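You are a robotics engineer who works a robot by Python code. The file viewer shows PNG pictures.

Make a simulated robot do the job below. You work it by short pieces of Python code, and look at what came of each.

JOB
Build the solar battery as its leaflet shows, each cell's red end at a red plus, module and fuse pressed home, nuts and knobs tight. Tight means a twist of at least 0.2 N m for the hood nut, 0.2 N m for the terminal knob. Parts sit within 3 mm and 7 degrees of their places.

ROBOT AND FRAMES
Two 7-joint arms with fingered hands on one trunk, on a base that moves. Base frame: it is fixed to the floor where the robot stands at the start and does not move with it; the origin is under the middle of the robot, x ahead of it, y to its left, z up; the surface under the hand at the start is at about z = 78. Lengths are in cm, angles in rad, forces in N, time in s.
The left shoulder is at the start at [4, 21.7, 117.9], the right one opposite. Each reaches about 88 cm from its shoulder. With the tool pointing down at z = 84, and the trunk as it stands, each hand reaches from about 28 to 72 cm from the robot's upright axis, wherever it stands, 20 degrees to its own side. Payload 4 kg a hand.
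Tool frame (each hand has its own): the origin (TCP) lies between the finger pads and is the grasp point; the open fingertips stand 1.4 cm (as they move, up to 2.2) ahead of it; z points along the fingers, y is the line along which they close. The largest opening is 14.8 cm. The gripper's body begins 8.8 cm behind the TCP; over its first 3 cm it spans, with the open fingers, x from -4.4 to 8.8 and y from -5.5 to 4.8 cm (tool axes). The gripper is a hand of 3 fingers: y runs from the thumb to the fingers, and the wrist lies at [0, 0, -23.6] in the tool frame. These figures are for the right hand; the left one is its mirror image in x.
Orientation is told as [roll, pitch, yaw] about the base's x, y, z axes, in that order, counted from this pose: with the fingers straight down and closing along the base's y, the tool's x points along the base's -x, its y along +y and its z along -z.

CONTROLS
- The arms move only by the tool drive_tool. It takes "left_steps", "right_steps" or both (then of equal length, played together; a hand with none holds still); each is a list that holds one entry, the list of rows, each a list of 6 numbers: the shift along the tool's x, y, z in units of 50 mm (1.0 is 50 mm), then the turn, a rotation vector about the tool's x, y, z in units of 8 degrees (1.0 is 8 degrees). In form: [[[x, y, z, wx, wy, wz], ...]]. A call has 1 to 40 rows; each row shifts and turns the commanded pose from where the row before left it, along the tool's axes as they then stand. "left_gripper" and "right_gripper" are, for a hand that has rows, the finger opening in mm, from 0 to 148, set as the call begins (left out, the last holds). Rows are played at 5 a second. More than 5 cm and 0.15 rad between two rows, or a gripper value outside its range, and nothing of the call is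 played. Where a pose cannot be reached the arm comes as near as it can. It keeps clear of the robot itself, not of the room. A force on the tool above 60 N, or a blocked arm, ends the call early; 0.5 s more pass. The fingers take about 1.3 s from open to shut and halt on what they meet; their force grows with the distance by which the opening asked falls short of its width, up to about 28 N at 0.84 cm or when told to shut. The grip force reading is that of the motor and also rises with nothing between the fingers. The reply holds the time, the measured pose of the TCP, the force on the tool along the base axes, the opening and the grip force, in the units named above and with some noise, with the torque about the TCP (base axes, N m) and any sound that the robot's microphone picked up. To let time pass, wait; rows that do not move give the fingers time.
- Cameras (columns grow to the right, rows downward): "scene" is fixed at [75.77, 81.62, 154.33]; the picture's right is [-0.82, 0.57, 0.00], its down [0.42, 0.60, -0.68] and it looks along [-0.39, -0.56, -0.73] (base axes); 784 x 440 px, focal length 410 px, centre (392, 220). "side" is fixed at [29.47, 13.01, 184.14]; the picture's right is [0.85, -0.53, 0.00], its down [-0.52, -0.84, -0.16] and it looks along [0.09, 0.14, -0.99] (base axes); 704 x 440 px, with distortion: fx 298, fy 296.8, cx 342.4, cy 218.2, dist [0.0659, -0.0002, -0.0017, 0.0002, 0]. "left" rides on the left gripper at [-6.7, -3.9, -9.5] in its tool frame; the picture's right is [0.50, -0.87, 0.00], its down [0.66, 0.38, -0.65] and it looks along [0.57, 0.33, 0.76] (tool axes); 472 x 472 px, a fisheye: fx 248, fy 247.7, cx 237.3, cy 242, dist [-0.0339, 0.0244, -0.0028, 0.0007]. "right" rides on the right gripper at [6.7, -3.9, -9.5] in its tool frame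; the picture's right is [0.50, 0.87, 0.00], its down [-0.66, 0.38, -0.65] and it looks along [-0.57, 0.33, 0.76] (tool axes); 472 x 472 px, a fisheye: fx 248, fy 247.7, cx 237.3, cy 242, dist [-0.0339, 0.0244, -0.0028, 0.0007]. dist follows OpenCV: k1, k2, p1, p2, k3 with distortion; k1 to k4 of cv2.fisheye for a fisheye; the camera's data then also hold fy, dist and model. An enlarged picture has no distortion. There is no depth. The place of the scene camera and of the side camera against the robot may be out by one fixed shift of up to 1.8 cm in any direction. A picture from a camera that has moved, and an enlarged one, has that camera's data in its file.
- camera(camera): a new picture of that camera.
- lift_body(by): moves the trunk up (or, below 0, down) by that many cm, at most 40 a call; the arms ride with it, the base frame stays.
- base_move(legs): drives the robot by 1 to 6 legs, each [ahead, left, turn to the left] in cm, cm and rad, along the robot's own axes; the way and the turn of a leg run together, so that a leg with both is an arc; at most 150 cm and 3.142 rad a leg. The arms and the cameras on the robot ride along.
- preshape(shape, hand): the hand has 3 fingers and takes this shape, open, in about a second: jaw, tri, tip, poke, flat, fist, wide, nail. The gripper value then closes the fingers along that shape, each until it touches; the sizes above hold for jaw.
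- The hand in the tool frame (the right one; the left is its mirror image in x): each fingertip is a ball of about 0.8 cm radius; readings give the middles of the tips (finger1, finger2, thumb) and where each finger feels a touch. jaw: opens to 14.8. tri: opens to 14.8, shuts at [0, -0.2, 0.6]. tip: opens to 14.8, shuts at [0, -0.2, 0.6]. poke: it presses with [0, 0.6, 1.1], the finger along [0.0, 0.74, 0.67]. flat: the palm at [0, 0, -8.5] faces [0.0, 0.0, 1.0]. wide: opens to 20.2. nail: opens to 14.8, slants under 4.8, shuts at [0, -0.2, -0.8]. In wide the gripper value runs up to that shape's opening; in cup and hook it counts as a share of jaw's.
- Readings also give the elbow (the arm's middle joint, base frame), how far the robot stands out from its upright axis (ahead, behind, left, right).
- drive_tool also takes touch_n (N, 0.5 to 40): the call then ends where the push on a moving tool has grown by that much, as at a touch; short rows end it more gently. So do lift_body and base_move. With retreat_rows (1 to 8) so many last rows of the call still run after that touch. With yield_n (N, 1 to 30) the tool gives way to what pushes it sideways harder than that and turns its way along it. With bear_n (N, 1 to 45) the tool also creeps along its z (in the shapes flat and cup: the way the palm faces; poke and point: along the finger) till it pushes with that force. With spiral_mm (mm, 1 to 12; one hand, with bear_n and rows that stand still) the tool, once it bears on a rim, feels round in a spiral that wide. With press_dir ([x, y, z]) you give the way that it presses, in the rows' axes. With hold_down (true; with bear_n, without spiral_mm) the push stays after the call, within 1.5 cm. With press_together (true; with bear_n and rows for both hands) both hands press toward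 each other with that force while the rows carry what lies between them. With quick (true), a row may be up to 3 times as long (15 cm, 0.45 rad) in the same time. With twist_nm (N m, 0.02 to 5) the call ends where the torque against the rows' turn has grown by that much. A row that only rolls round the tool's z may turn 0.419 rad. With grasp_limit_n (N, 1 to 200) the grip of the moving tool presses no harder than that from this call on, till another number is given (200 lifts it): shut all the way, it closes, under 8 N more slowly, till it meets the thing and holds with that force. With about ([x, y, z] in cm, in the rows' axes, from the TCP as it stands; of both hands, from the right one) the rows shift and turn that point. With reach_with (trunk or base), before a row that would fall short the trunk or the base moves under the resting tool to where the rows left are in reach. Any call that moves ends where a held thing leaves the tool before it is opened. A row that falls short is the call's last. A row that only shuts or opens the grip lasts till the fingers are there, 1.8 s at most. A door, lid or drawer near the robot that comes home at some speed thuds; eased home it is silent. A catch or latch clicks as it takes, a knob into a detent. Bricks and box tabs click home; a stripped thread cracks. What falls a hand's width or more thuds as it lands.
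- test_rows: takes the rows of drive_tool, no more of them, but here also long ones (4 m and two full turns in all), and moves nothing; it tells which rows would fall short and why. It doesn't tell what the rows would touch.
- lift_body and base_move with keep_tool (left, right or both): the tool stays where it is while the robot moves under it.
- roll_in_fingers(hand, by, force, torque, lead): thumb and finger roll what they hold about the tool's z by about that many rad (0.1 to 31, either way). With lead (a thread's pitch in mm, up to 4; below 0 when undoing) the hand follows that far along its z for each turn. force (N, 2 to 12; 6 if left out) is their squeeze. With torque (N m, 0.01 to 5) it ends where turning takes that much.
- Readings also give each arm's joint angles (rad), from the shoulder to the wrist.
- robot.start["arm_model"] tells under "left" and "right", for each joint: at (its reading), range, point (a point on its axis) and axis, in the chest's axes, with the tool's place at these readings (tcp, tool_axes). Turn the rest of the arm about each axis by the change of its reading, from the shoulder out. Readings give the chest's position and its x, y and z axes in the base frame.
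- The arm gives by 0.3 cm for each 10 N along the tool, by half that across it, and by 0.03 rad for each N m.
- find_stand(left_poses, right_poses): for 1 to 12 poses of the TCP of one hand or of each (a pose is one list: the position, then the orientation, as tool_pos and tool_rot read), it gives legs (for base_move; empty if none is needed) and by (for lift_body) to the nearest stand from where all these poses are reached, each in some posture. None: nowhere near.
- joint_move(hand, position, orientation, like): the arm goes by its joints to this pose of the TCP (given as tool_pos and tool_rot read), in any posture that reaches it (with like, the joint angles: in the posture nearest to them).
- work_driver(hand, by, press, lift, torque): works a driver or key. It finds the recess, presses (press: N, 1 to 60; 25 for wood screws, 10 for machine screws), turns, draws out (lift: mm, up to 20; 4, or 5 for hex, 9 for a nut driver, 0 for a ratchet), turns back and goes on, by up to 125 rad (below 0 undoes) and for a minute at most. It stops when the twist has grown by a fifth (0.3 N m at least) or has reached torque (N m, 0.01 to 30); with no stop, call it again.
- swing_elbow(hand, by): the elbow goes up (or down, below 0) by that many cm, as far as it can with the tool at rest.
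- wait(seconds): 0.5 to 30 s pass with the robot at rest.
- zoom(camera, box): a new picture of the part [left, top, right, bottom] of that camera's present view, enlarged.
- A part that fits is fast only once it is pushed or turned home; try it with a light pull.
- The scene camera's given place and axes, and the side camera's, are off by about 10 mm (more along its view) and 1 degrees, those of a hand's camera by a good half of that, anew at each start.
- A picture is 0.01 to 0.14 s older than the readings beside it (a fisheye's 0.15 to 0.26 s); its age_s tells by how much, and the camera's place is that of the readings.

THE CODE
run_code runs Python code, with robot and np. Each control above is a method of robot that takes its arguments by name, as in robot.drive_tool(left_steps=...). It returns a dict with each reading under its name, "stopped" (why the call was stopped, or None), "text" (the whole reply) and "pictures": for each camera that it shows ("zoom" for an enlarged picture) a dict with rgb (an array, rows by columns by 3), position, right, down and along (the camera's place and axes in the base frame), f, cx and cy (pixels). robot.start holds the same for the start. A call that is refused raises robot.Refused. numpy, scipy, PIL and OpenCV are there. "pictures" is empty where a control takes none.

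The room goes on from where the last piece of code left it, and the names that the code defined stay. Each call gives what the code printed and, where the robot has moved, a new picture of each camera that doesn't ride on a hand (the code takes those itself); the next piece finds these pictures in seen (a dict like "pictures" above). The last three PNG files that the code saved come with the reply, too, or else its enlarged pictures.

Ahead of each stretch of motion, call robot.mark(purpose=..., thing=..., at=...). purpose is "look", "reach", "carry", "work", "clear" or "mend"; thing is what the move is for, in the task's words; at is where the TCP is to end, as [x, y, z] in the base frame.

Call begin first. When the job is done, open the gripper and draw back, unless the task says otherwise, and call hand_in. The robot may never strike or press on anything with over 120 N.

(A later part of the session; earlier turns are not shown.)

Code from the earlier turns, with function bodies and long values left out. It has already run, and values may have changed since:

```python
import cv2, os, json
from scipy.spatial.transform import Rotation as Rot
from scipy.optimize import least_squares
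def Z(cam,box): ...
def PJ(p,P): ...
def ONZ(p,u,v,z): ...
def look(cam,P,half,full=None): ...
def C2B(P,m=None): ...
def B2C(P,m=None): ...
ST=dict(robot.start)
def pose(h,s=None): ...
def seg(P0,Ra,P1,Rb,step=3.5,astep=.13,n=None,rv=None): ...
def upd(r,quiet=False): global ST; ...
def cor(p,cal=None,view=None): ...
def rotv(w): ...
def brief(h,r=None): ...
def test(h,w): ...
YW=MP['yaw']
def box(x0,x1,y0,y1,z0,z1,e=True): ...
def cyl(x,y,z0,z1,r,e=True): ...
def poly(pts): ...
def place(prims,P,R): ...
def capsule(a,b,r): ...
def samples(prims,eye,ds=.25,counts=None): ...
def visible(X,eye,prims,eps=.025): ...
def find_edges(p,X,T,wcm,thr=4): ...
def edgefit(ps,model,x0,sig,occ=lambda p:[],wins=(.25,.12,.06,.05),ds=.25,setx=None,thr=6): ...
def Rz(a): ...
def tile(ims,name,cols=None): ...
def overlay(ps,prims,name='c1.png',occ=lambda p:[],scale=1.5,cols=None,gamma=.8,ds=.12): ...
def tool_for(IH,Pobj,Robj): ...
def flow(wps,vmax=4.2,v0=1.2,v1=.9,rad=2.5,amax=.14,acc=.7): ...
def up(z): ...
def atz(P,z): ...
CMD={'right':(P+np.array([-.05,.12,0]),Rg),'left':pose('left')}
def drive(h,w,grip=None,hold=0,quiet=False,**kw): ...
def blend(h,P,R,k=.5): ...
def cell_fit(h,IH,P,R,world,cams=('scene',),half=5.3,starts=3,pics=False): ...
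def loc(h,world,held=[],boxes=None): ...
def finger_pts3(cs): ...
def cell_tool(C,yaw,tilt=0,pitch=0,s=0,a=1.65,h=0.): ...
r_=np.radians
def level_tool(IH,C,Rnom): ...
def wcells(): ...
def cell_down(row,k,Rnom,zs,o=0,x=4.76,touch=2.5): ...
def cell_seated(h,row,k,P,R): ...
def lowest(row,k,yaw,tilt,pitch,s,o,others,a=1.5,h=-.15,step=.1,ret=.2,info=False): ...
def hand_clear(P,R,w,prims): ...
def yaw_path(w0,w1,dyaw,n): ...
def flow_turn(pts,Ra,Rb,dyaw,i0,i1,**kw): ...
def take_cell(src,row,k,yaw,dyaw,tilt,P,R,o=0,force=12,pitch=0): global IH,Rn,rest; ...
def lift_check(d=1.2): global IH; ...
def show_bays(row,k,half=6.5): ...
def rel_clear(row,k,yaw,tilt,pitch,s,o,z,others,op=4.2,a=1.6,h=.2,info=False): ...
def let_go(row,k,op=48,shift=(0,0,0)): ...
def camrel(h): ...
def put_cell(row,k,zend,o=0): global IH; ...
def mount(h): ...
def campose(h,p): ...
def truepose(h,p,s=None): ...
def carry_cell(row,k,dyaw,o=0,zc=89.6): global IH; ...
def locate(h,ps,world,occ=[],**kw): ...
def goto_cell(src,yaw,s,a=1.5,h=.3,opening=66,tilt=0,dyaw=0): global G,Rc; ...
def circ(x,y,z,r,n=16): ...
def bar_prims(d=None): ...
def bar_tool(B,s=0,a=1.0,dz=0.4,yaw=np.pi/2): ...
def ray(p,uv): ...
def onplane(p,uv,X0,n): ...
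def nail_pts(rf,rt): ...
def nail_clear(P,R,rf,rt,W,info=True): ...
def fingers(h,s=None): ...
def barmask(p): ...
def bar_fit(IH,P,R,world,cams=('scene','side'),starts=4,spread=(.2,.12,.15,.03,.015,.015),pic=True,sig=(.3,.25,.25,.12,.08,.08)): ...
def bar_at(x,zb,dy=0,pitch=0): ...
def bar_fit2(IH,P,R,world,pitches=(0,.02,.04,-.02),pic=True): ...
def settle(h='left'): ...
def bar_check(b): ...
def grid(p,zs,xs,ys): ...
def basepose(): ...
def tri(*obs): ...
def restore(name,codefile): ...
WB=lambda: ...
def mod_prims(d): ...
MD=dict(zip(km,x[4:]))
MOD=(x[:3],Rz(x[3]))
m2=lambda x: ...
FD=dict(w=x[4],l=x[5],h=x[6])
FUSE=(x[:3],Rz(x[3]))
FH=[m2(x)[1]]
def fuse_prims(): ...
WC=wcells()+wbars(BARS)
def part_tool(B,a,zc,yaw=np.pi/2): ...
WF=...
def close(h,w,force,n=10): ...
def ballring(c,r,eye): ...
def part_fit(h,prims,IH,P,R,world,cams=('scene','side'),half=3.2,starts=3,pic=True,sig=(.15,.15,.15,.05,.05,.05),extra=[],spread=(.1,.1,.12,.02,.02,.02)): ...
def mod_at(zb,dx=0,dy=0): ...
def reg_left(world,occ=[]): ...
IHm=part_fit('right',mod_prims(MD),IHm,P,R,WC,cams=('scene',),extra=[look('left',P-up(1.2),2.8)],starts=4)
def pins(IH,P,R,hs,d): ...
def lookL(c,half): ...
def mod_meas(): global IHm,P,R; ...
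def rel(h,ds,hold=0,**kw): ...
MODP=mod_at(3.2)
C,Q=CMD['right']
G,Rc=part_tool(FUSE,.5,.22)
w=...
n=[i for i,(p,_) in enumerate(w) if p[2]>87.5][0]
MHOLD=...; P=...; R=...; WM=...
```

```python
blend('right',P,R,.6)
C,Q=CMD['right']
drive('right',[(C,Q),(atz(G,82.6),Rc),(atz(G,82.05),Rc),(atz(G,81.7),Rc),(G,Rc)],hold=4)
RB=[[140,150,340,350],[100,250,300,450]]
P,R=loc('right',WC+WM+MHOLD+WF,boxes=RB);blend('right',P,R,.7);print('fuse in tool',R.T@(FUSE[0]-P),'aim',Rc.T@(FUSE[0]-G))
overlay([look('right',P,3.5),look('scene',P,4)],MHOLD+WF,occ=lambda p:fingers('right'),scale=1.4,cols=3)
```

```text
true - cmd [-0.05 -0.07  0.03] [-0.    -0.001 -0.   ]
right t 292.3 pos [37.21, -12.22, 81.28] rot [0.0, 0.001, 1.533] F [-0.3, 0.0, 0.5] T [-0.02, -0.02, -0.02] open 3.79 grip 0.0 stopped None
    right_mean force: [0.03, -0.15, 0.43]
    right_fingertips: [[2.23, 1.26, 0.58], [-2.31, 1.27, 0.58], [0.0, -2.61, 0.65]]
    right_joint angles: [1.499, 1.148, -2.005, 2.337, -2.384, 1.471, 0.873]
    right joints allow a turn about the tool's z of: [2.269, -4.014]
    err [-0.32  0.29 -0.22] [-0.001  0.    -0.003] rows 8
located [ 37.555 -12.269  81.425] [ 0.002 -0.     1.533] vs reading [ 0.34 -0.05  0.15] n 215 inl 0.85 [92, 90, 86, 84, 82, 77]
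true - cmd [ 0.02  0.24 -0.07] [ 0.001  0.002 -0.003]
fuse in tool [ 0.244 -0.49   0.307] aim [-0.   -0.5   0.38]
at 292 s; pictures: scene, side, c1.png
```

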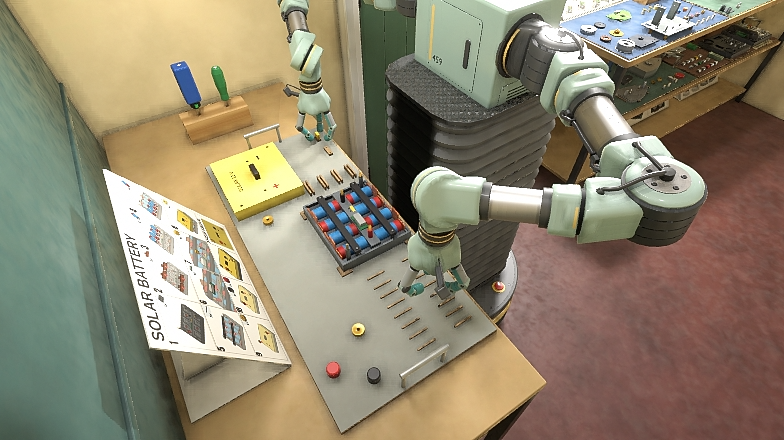

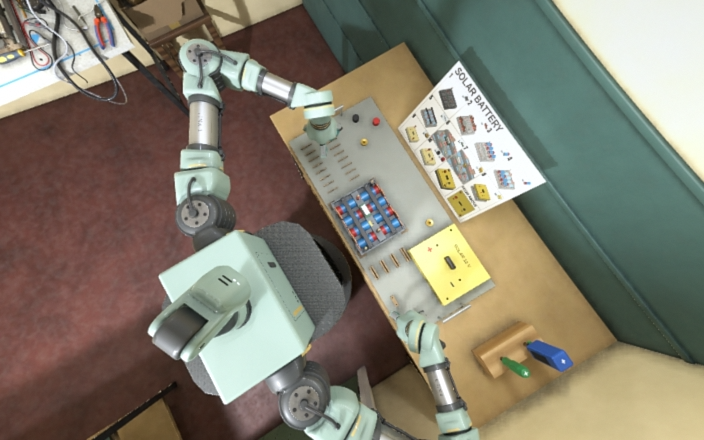

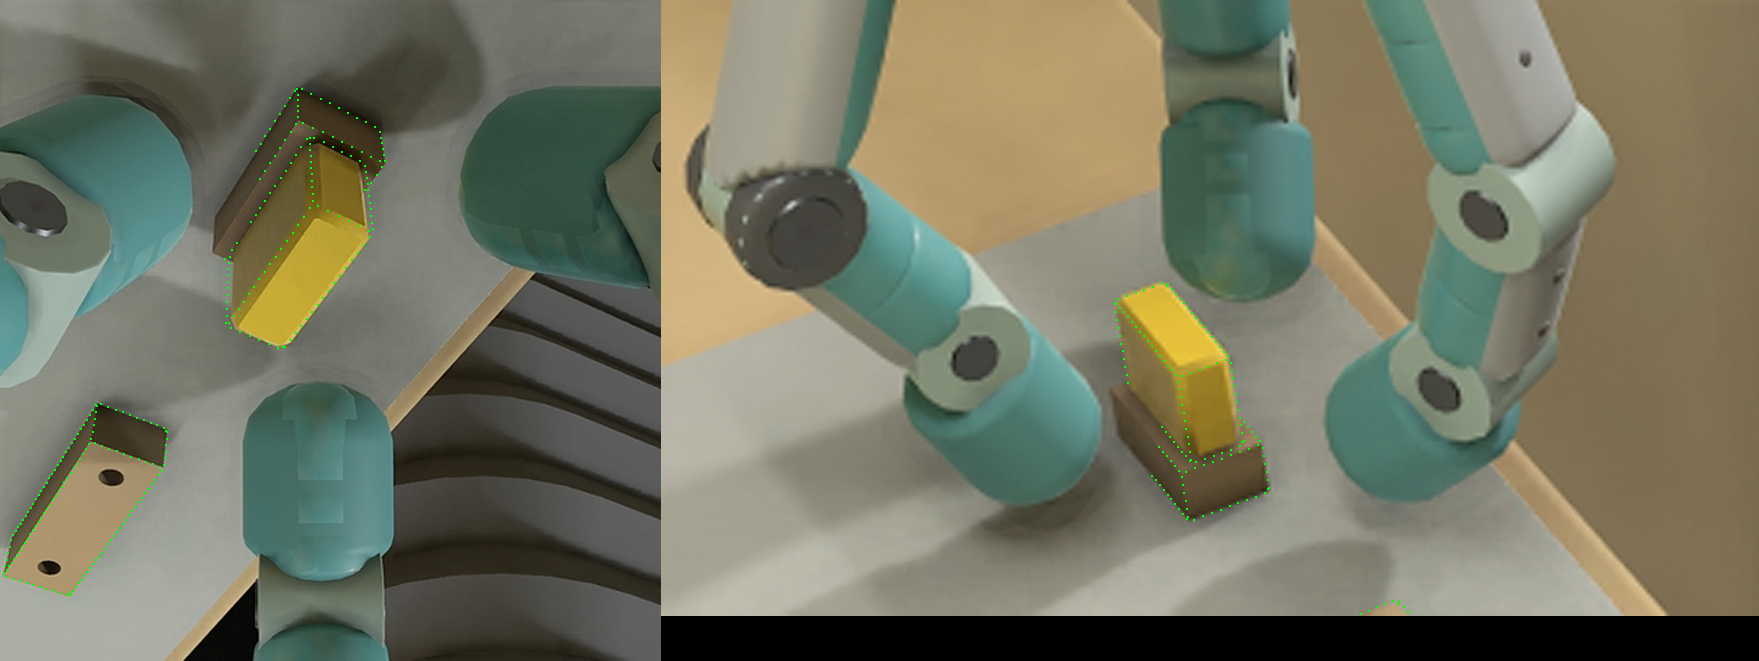

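```python
C,Q=CMD['right']
ok=close('right',[CMD['right'],(G+[0,-.1,-.02],Rc)],18)
P,R=loc('right',WC+WM+MHOLD+FH,boxes=RB);IHf=(R.T@(FUSE[0]-P),R.T@FUSE[1])
IHf=part_fit('right',fuse_prims(),IHf,P,R,MHOLD+FH,cams=('scene',),half=2.4)
```

```text
right t 294.6 pos [37.44, -12.66, 81.31] rot [-0.002, 0.001, 1.533] F [1.9, -1.2, 0.3] T [-0.01, -0.02, 0.04] open 0.9 grip 18.0 stopped None
    right_mean force: [0.48, -0.26, -0.05]
    right_fingertips: [[0.48, 0.51, 0.43], [-0.63, 0.44, 0.47], [-0.04, -1.35, 0.59]]
    right_touch: [[0.19, 0.24, 0.38], -, [-0.04, -0.9, 0.56]]
    right_joint angles: [1.501, 1.157, -2.007, 2.335, -2.382, 1.47, 0.862]
    right joints allow a turn about the tool's z of: [2.269, -4.014]
located [ 37.585 -12.58   81.426] [0.    0.001 1.533] vs reading [0.15 0.08 0.12] n 159 inl 0.88 [75, 71, 71, 71, 68, 67]
in hand [-0.131 -0.47   0.191] deg [-1.04  1.2   2.51] n 95 scores [0.59, 0.57, 0.56, 0.55, 0.52, 0.51] sd [0.01  0.01  0.009] [0.86 0.59 0.55]
top in case [ -7.279 -36.464   1.876] rot [-1.19  1.05 -2.89]
at 295 s; pictures: scene, side, c1.png
```

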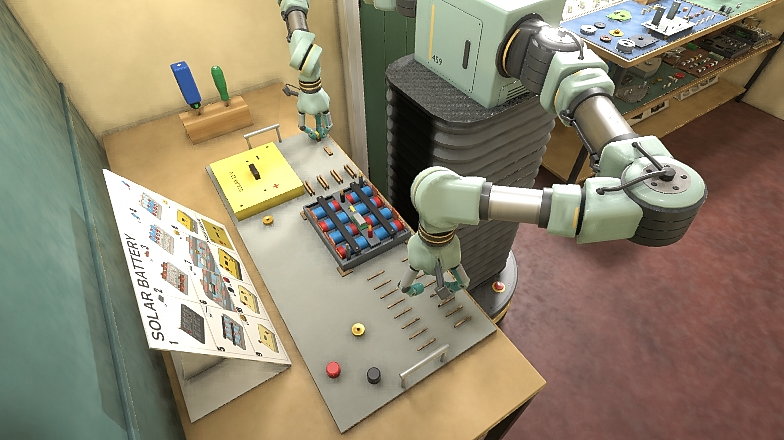

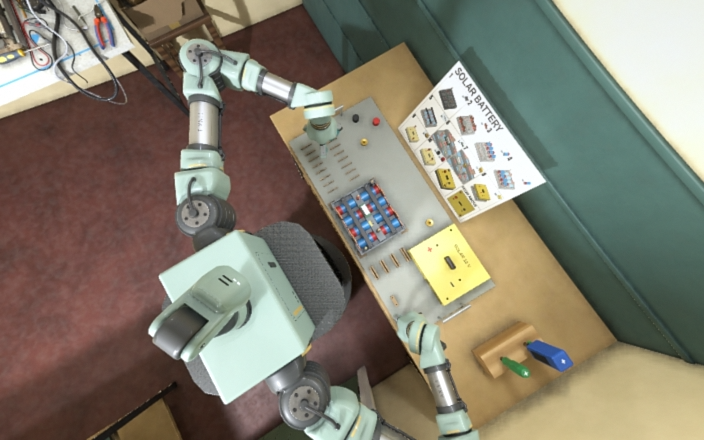

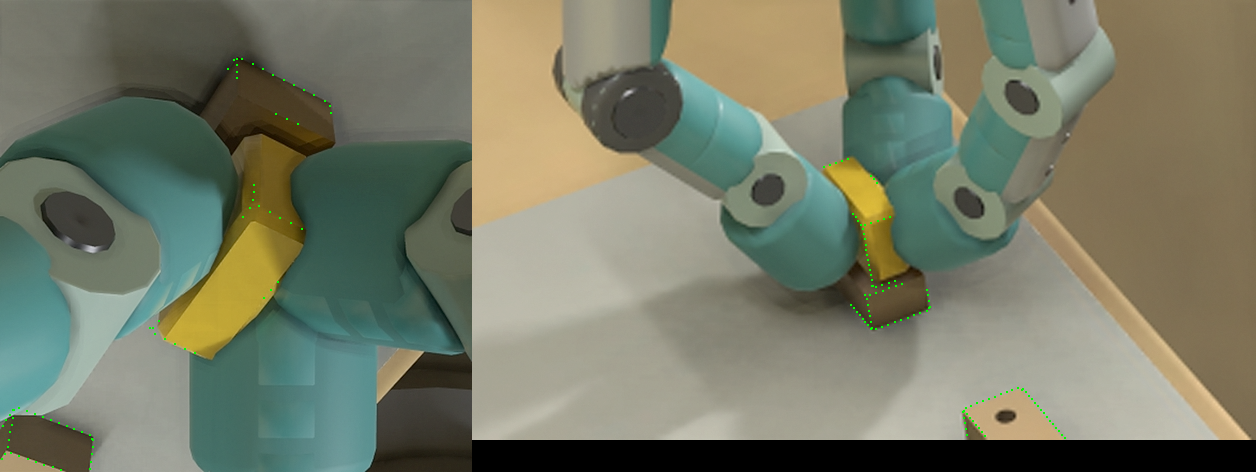

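```python
REFf=Z('right',[200,205,290,295]);REFpose=(P,R)
IHf=(R.T@(FUSE[0]+up(.03)-P),R.T@FUSE[1])
def fuse_at(zb,dx=0,dy=0):return C2B([dx,-2.698+dy,zb+FD['h']]),Rz(YW)
blend('right',P,R,.6)
C,Q=CMD['right'];Tg,Rt=tool_for(IHf,*fuse_at(4.6));Tg=Tg-[0,.15,0]
w=flow([(C,Q),(C+up(1.2),Q),(atz(C,89.6)+[.5,2,0],Rt),(atz(Tg,89.6),Rt),(Tg,Rt)],v0=.4,v1=.6,vmax=3.6,rad=1.6,acc=.55)
if test('right',w):
    robot.mark(purpose='carry',thing='fuse',at=list(map(float,Tg-up(1.4))))
    drive('right',w,hold=4)
    P,R=loc('right',WC+WM,(fuse_prims(),IHf));Pb,Rb=P+R@IHf[0],R@IHf[1];print(B2C(Pb))
    now=Z('right',[200,205,290,295]);hs=look('scene',FUSE[0]-up(1.45),1.8);hs2=look('side',FUSE[0]-up(1.45),1.8)
    pr=place(fuse_prims()+[cyl(0,s*.5,-FD['h']-.7,-FD['h'],.12) for s in(1,-1)],Pb,Rb)
    overlay([REFf,now,lookL(Pb-up(1.3),1.8),look('scene',Pb-up(1.3),2.2),hs,hs2],[],scale=.85,cols=3,name='c2.png')
    overlay([now,lookL(Pb-up(1.3),1.8),look('scene',Pb-up(1.3),2.2)],pr+WC+WM,scale=1.1,cols=3)
    import PIL.Image as I
    A=np.array(I.open('c2.png'));B=np.array(I.open('c1.png'));W_=max(A.shape[1],B.shape[1]);pad=lambda a:np.pad(a,((0,0),(0,W_-a.shape[1]),(0,0)))
    I.fromarray(np.vstack([pad(A),pad(B)])).save('c1.png')
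```

```text
true - cmd [ 0.05  0.03 -0.05] [-0.001  0.    -0.003]
every row is in reach
right t 299.4 pos [45.42, 21.11, 85.51] rot [0.0, 0.003, 1.533] F [-0.3, 0.4, 0.2] T [0.0, -0.04, -0.01] open 0.91 grip 18.2 stopped None
    right_mean force: [0.24, -0.01, -0.11]
    right_fingertips: [[0.4, 0.53, 0.37], [-0.63, 0.44, 0.47], [-0.04, -1.35, 0.59]]
    right_touch: [-, -, [0.0, -0.84, 0.43]]
    right_joint angles: [1.496, 0.154, -1.756, 1.834, -2.21, 1.682, 1.223]
    right joints allow a turn about the tool's z of: [2.269, -4.363]
    err [-0.38  0.22 -0.18] [-0.002 -0.    -0.006] rows 21
located [45.679 21.16  85.6  ] [0.002 0.004 1.535] vs reading [0.26 0.05 0.09] n 1861 inl 0.62 [719, 714, 684, 677, 673, 563]
[-0.123 -2.583  5.961]
at 299 s; pictures: scene, side, c2.png, c1.png
```

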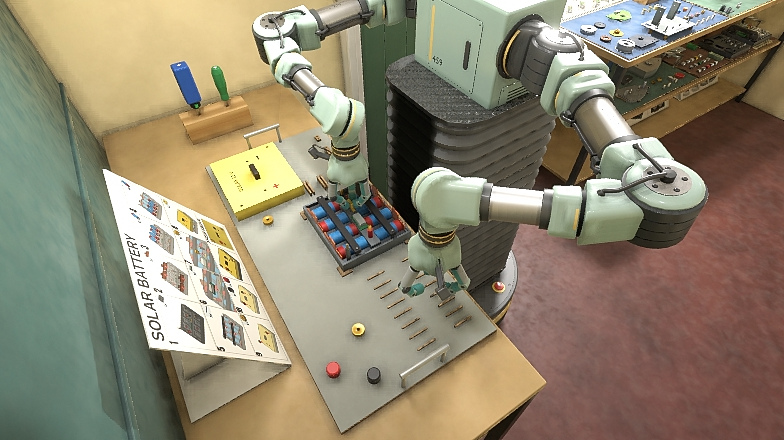

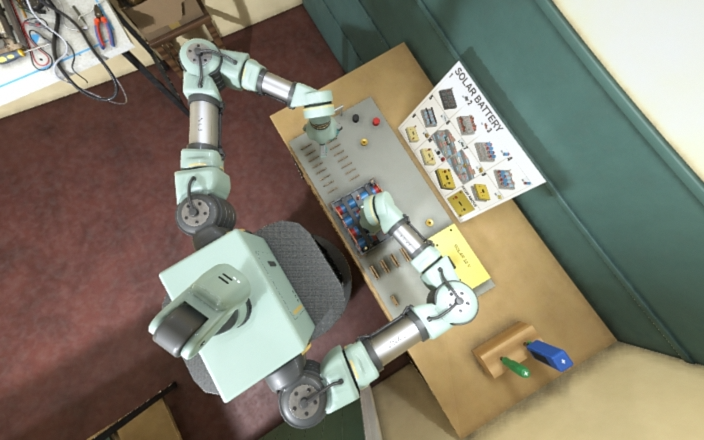

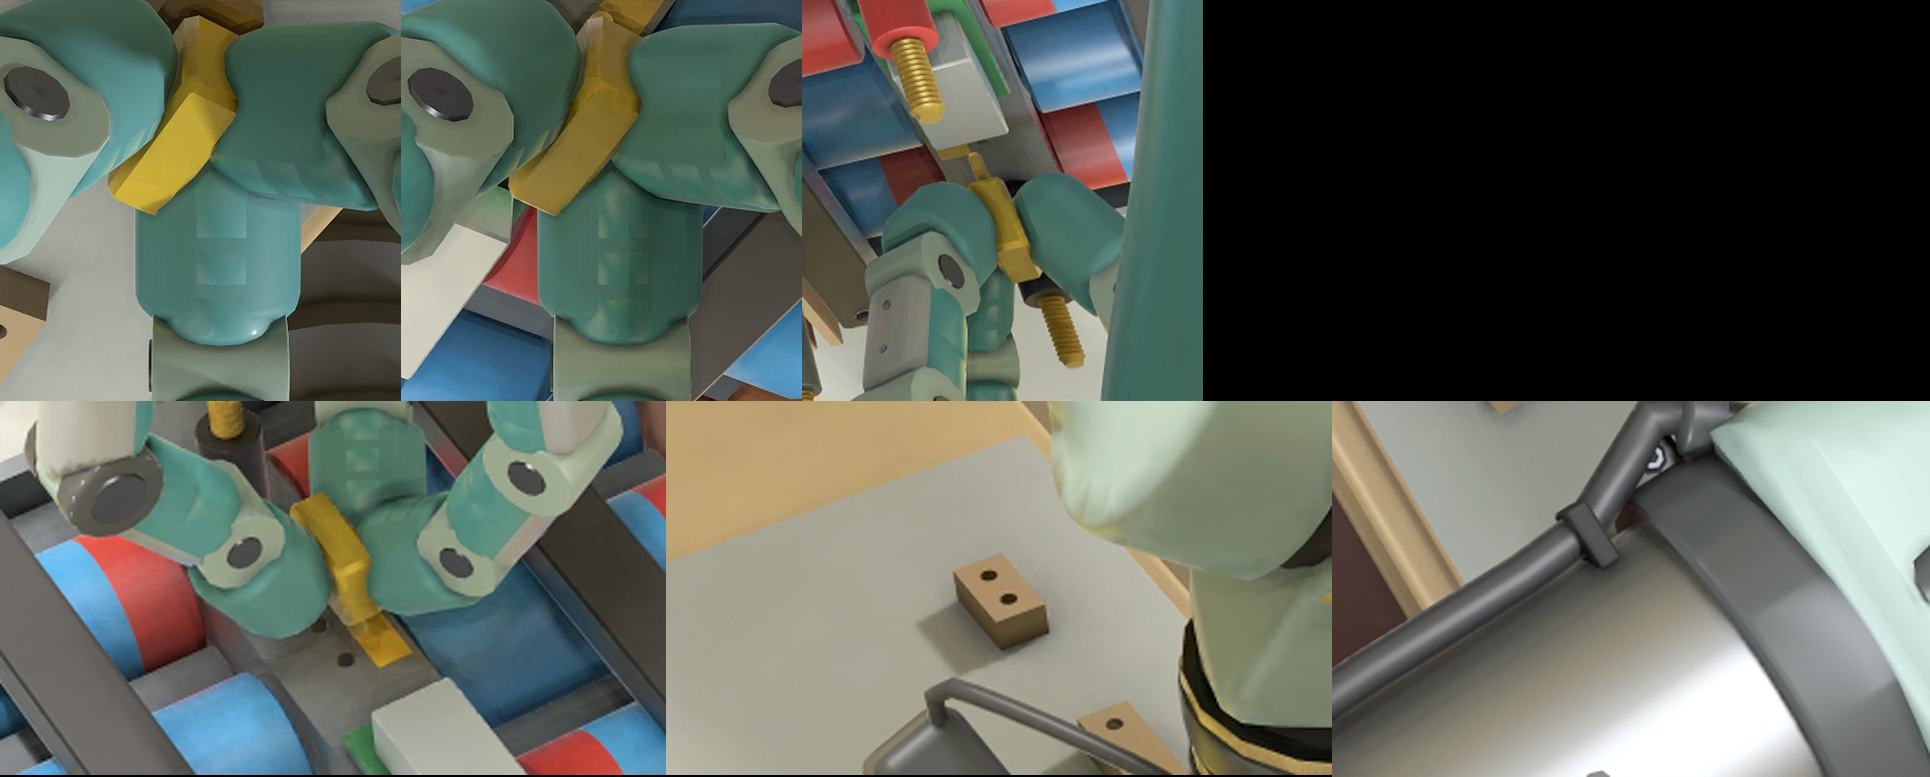

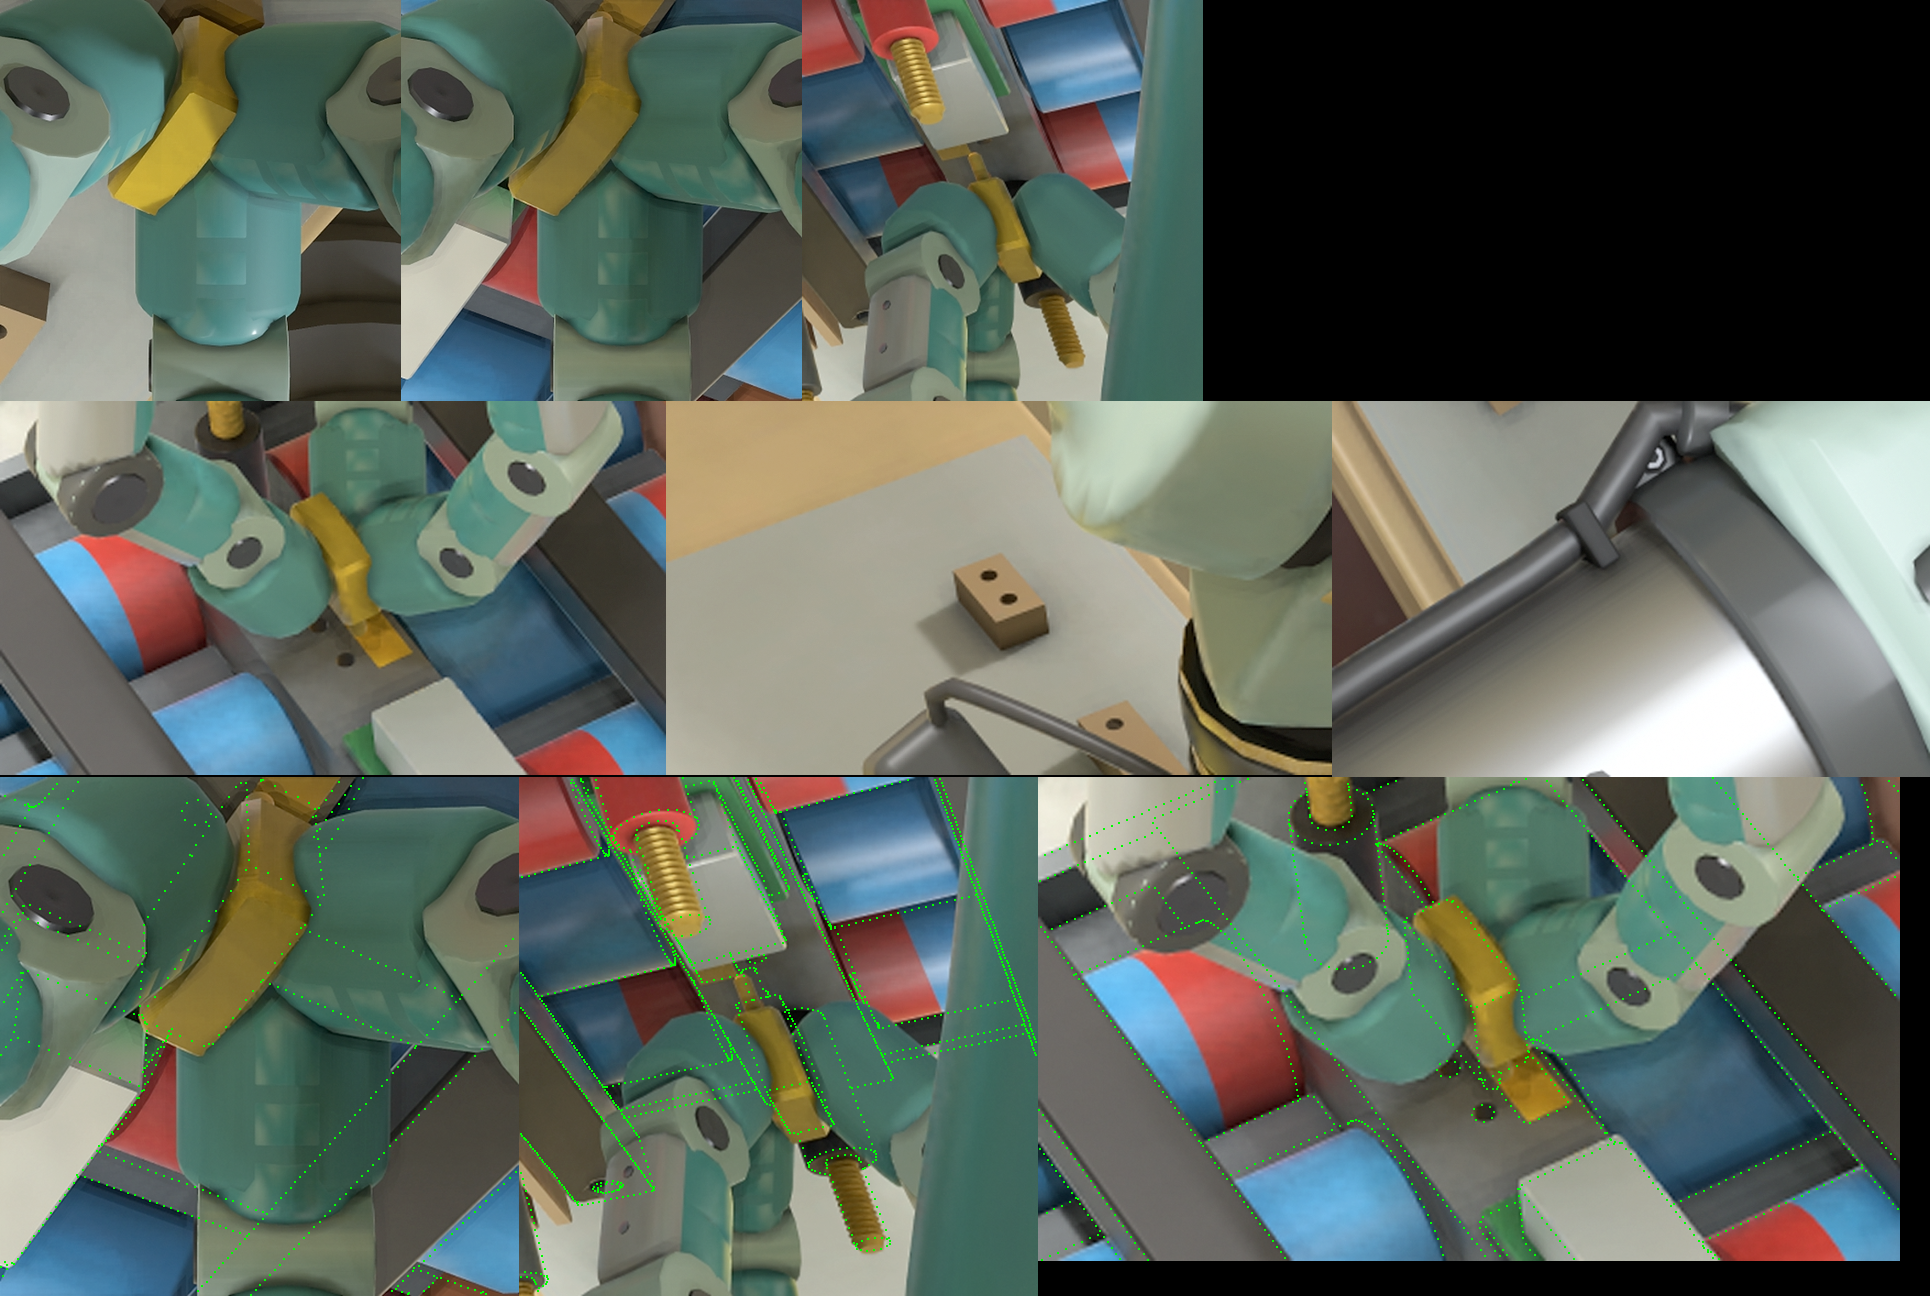

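```python
print([ (FUSE[1].T@(ONZ(hs,(u-666)/.85,(v-401)/.85,79.7)-FUSE[0])).round(3) for u,v in((989,575),(1009,598))])
FD.update(w=.35,l=1.0,h=1.42,c=.08,p=.65)
def fuse_polys(side):
    w,l,h,c=FD['w'],FD['l'],FD['h'],FD['c']
    top=poly([(-w+c,-l+c,0),(w-c,-l+c,0),(w-c,l-c,0),(-w+c,l-c,0)])
    end=poly([(-w+c,side*l,-c),(w-c,side*l,-c),(w-c,side*l,-h+c),(-w+c,side*l,-h+c)])
    sd=poly([(w,-l+c,-c),(w,l-c,-c),(w,l-c,-h+c),(w,-l+c,-h+c)])
    return [top,end,sd,box(-w+c,w-c,-l+c,l-c,-h+.01,-.01,False)]+([cyl(0,.5,-h-FD['p']+.05,-h,.125)] if side>0 else [])
def tipballs(h,P,R,r=.9,off=(0,0,0)):
    out=[]
    for t in ST[h+'_fingertips']:
        t=np.array(t);u=np.array([t[0],t[1],0]);u/=np.linalg.norm(u);out.append(capsule(t+u*.1+off,t+u*2+up(-2)+off,r))
    return place(out,P,R)
def fuse_fit(IH,P,R,pic=True,sig=(.1,.1,.1,.03,.03,.03)):
    Pb,Rb=P+R@IH[0],R@IH[1];ps=[Z('right',[200,205,290,295]),lookL(Pb-up(1.1),1.3),look('scene',Pb-up(1.),1.6)]
    def pts(Pb,Rb):
        out=[]
        for i,p in enumerate(ps):
            pr=place(fuse_polys(-1 if i==0 else 1),Pb,Rb);eye=cor(p)['position'];out.append(pr)
        return out
    x=np.zeros(6)
    def yellow(p):
        h=cv2.cvtColor(p['rgb'],cv2.COLOR_RGB2HSV).astype(int);return (h[...,0]>12)&(h[...,0]<32)&(h[...,1]>110)
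    teal=[cv2.dilate((lambda h:((h[...,0]>60)&(h[...,0]<100)&(h[...,1]>45)).astype(np.uint8))(cv2.cvtColor(p['rgb'],cv2.COLOR_RGB2HSV).astype(int)),np.ones((9,9),np.uint8))>0 for p in ps]
    for wdw in(.1,.07,.05,.04):
        data=[]
        for i,(p,pr) in enumerate(zip(ps,pts(Pb+x[:3],rotv(x[3:])@Rb))):
            eye=cor(p)['position'];X,T,_=samples(pr,eye,.04);v=visible(X,eye,pr+WM)
            if i==1:v&=~(np.abs(((X-Pb-x[:3])@(rotv(x[3:])@Rb))[:,0]-FD['w'])<.005)
            uv=np.clip(np.round(PJ(p,X)).astype(int),0,np.array(p['rgb'].shape[1::-1])-1);v&=~teal[i][uv[:,1],uv[:,0]];X=X[v];T=T[v]
            e,n,sc,ok=find_edges(p,X,T,wdw,4);data.append((p,((X-Pb-x[:3])@(rotv(x[3:])@Rb))[ok],e[ok],n[ok],sc[ok]))
        def f(y):
            r=[]
            for p,L,e,n,sc in data:
                d=((PJ(p,L@(rotv(y[3:])@Rb).T+Pb+y[:3])-e)*n).sum(1)/sc/.025;r.append(np.sign(d)*np.sqrt(np.log1p(d*d))*.5)
            return np.concatenate(r+[y/np.array(sig)])
        x=least_squares(f,x,x_scale=sig).x
    Pb,Rb=Pb+x[:3],rotv(x[3:])@Rb;IH=(R.T@(Pb-P),R.T@Rb)
    print('delta',x[:3].round(3),np.degrees(x[3:]).round(1),'n',[len(d[1]) for d in data],'in hand',IH[0].round(3));print('top',B2C(Pb).round(3),'rot',np.degrees(Rot.from_matrix(Rz(-YW)@Rb).as_rotvec()).round(2),'pins',pins(IH,P,R,.501,FD['h']+FD['p']))
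    if pic:
        ims=[]
        for p,pr in zip(ps,pts(Pb,Rb)):
            a=cv2.resize((255*(p['rgb']/255.)**.8).astype(np.uint8),None,fx=1.12,fy=1.12,interpolation=cv2.INTER_CUBIC);eye=cor(p)['position'];X=samples(pr+[circ(*bay_h,.17) for bay_h in HOLES],eye,.06)[0];X=X[visible(X,eye,pr+WM)]
            for u,v in PJ(p,X)*1.12:cv2.circle(a,(int(u),int(v)),1,(0,0,255),-1)
            ims.append(a)
        tile(ims,'c1.png',3)
    return IH
HOLES=[C2B([0,y,3.152]) for y in(-2.197,-3.199)]
IHf2=fuse_fit(IHf,P,R)
```

```text
[array([ 0.   , -0.524, -1.418]), array([-0.019,  0.466, -1.418])]
delta [-0.009 -0.01   0.053] [-0.9 -0.   0.1] n [160, 80, 146] in hand [-0.055 -0.438  0.225]
top [-0.132 -2.594  6.015] rot [-1.12  0.03 -0.19] pins [array([-0.131, -2.134,  3.935]), array([-0.135, -3.135,  3.955])]
at 299 s; pictures: c1.png
```

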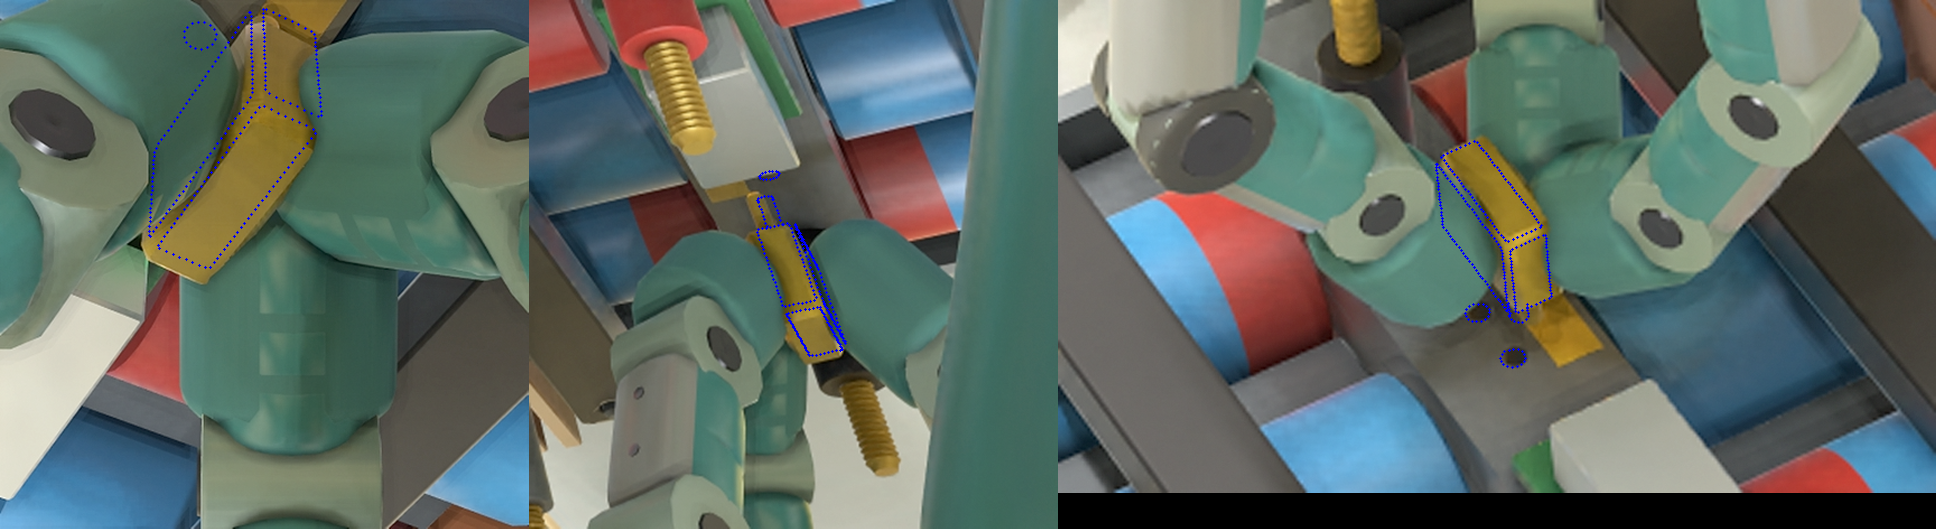

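```python
Pb,Rb=P+R@IHf[0],R@IHf[1]
D=Rz(YW)@rotv([0,r_(2.2),0])@Rz(-YW);IH3=(R.T@(Pb+Rz(YW)@[-.03,0,.03]-P),R.T@D@Rb)
IH3=fuse_fit(IH3,P,R,sig=(.05,.06,.06,.02,.02,.02))
```

```text
delta [ 0.005 -0.015  0.013] [-0.3  0.3  1.2] n [171, 97, 152] in hand [-0.05  -0.423  0.236]
top [-0.147 -2.598  6.004] rot [-0.53  2.55  0.91] pins [array([-0.247, -2.117,  3.932]), array([-0.232, -3.119,  3.94 ])]
at 299 s; pictures: c1.png
```

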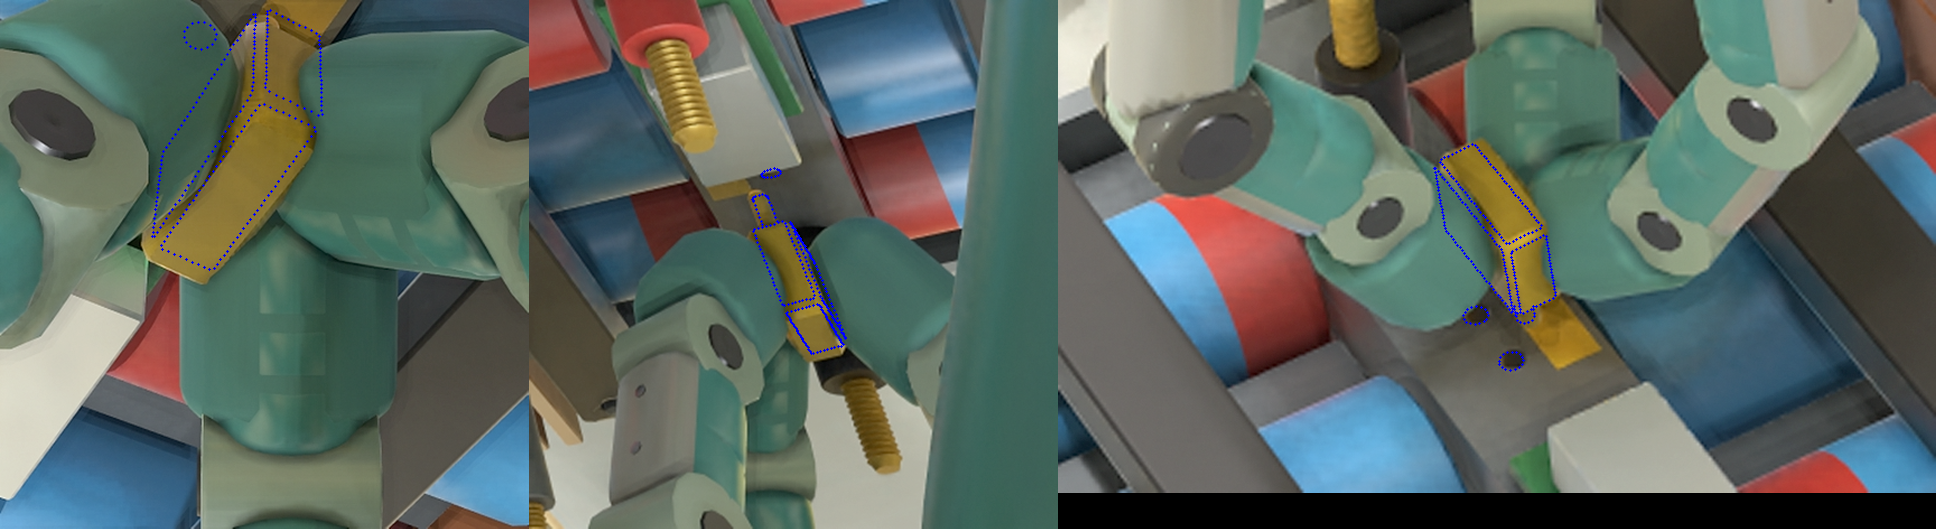

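```python
IHf=IH3;FD['p']=.7
CMD['right']=(P,R);T=tool_for(IHf,*fuse_at(4.08))
drive('right',[CMD['right']]+seg(*CMD['right'],*T,n=3),hold=4)
P,R=loc('right',WC+WM,(fuse_prims(),IHf));_=fuse_fit(IHf,P,R,sig=(.04,.04,.04,.01,.01,.01))
```

```text
right t 300.9 pos [45.69, 20.84, 84.97] rot [-0.043, -0.006, 1.523] F [-0.2, -0.3, 0.2] T [0.03, -0.02, 0.04] open 0.91 grip 18.2 stopped None
    right_mean force: [0.08, -0.22, -0.44]
    right_fingertips: [[0.4, 0.53, 0.37], [-0.63, 0.44, 0.47], [-0.04, -1.35, 0.59]]
    right_touch: [-, -, [-0.06, -0.76, 0.57]]
    right_joint angles: [1.489, 0.161, -1.77, 1.866, -2.265, 1.672, 1.274]
    right joints allow a turn about the tool's z of: [2.094, -4.538]
    err [-0.12 -0.22 -0.11] [ 0.    -0.     0.004] rows 7
located [45.873 20.911 85.044] [-0.041 -0.004  1.525] vs reading [0.18 0.07 0.07] n 1837 inl 0.62 [672, 670, 653, 625, 543, 539]
delta [-0.003  0.014  0.004] [-0.   0.3  0.3] n [168, 99, 153] in hand [-0.064 -0.419  0.231]
top [ 0.06  -2.831  5.471] rot [-0.11  0.38  0.69] pins [array([ 0.041, -2.334,  3.35 ]), array([ 0.051, -3.336,  3.352])]
at 301 s; pictures: scene, side, c1.png
```

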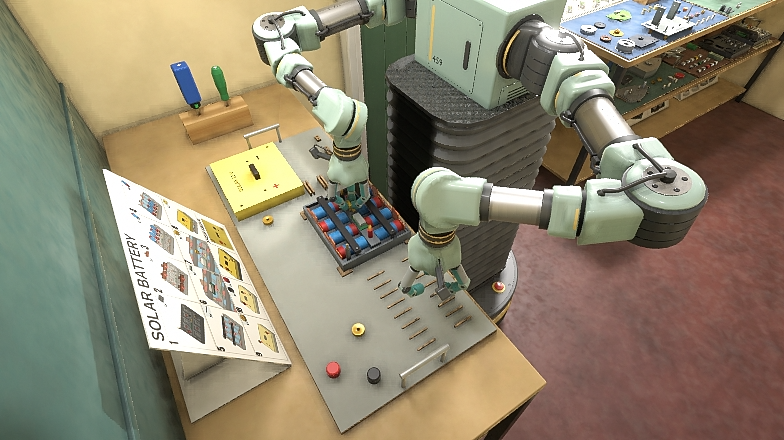

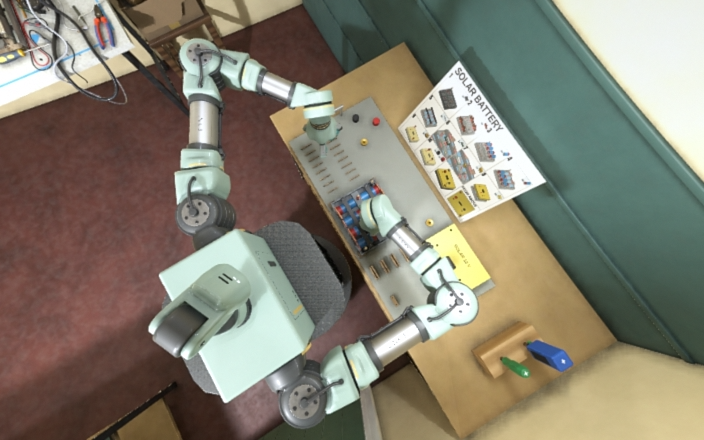

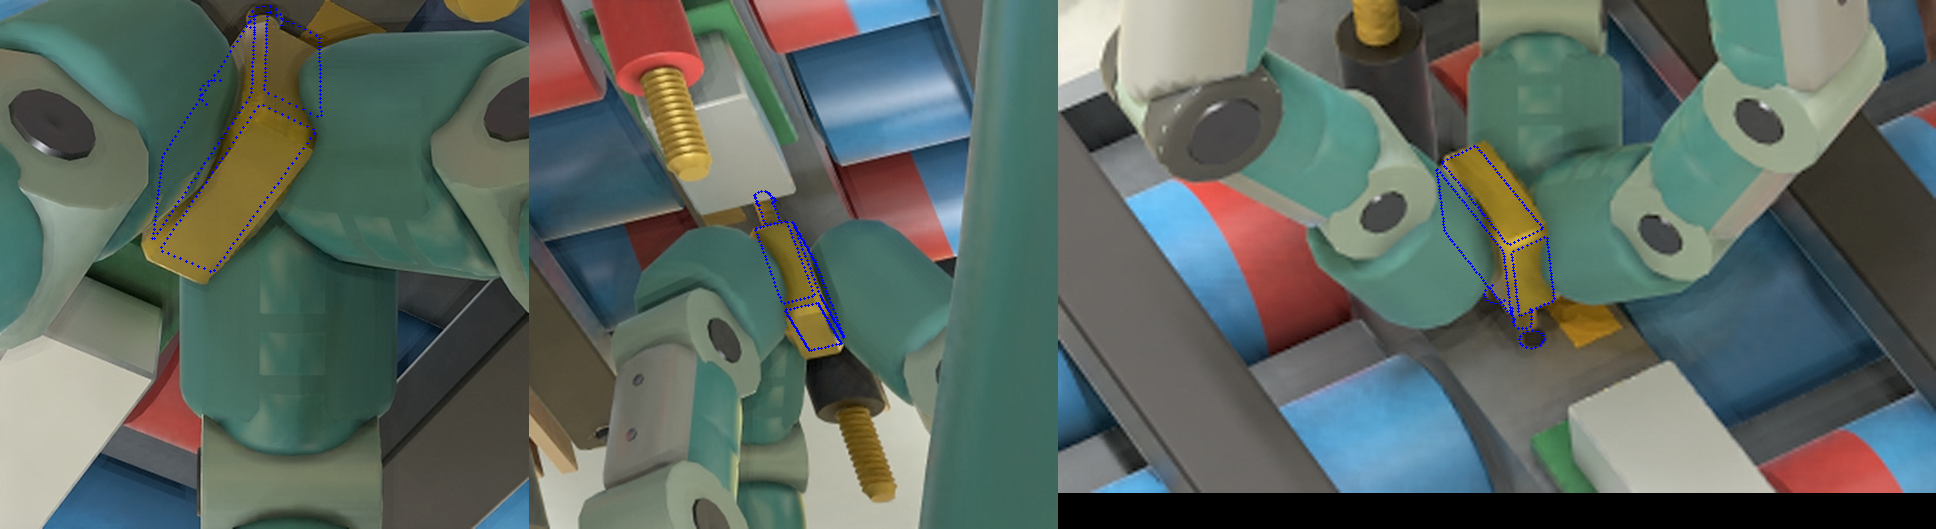

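```python
C,Q=CMD['right'];C1=C+Rz(YW)@[-.035,.11,-.06]
drive('right',[(C,Q),(C1,Q)],hold=4)
P,R=loc('right',WC+WM,(fuse_prims(),IHf));_=fuse_fit(IHf,P,R,sig=(.04,.04,.04,.01,.01,.01))
```

```text
right t 302.0 pos [45.61, 20.89, 84.82] rot [-0.041, -0.005, 1.523] F [-0.6, -0.6, 1.0] T [0.01, -0.01, 0.01] open 0.91 grip 17.9 stopped None
    right_mean force: [-0.03, -0.04, -0.08]
    right_fingertips: [[0.4, 0.53, 0.37], [-0.63, 0.44, 0.47], [-0.04, -1.35, 0.59]]
    right_touch: [-, -, [-0.05, -0.77, 0.45]]
    right_joint angles: [1.489, 0.159, -1.77, 1.864, -2.265, 1.672, 1.276]
    right joints allow a turn about the tool's z of: [2.094, -4.538]
    err [-0.17 -0.28 -0.2 ] [-0.001  0.002  0.004] rows 5
located [45.838 20.977 85.013] [-0.041 -0.005  1.525] vs reading [0.23 0.09 0.19] n 1820 inl 0.6 [678, 675, 669, 654, 587, 574]
delta [ 0.    -0.004  0.009] [-0.3  0.   0. ] n [172, 100, 148] in hand [-0.046 -0.424  0.227]
top [ 0.028 -2.783  5.444] rot [-0.34  0.16  0.35] pins [array([ 0.019, -2.295,  3.321]), array([ 0.024, -3.297,  3.327])]
at 302 s; pictures: scene, side, c1.png
```

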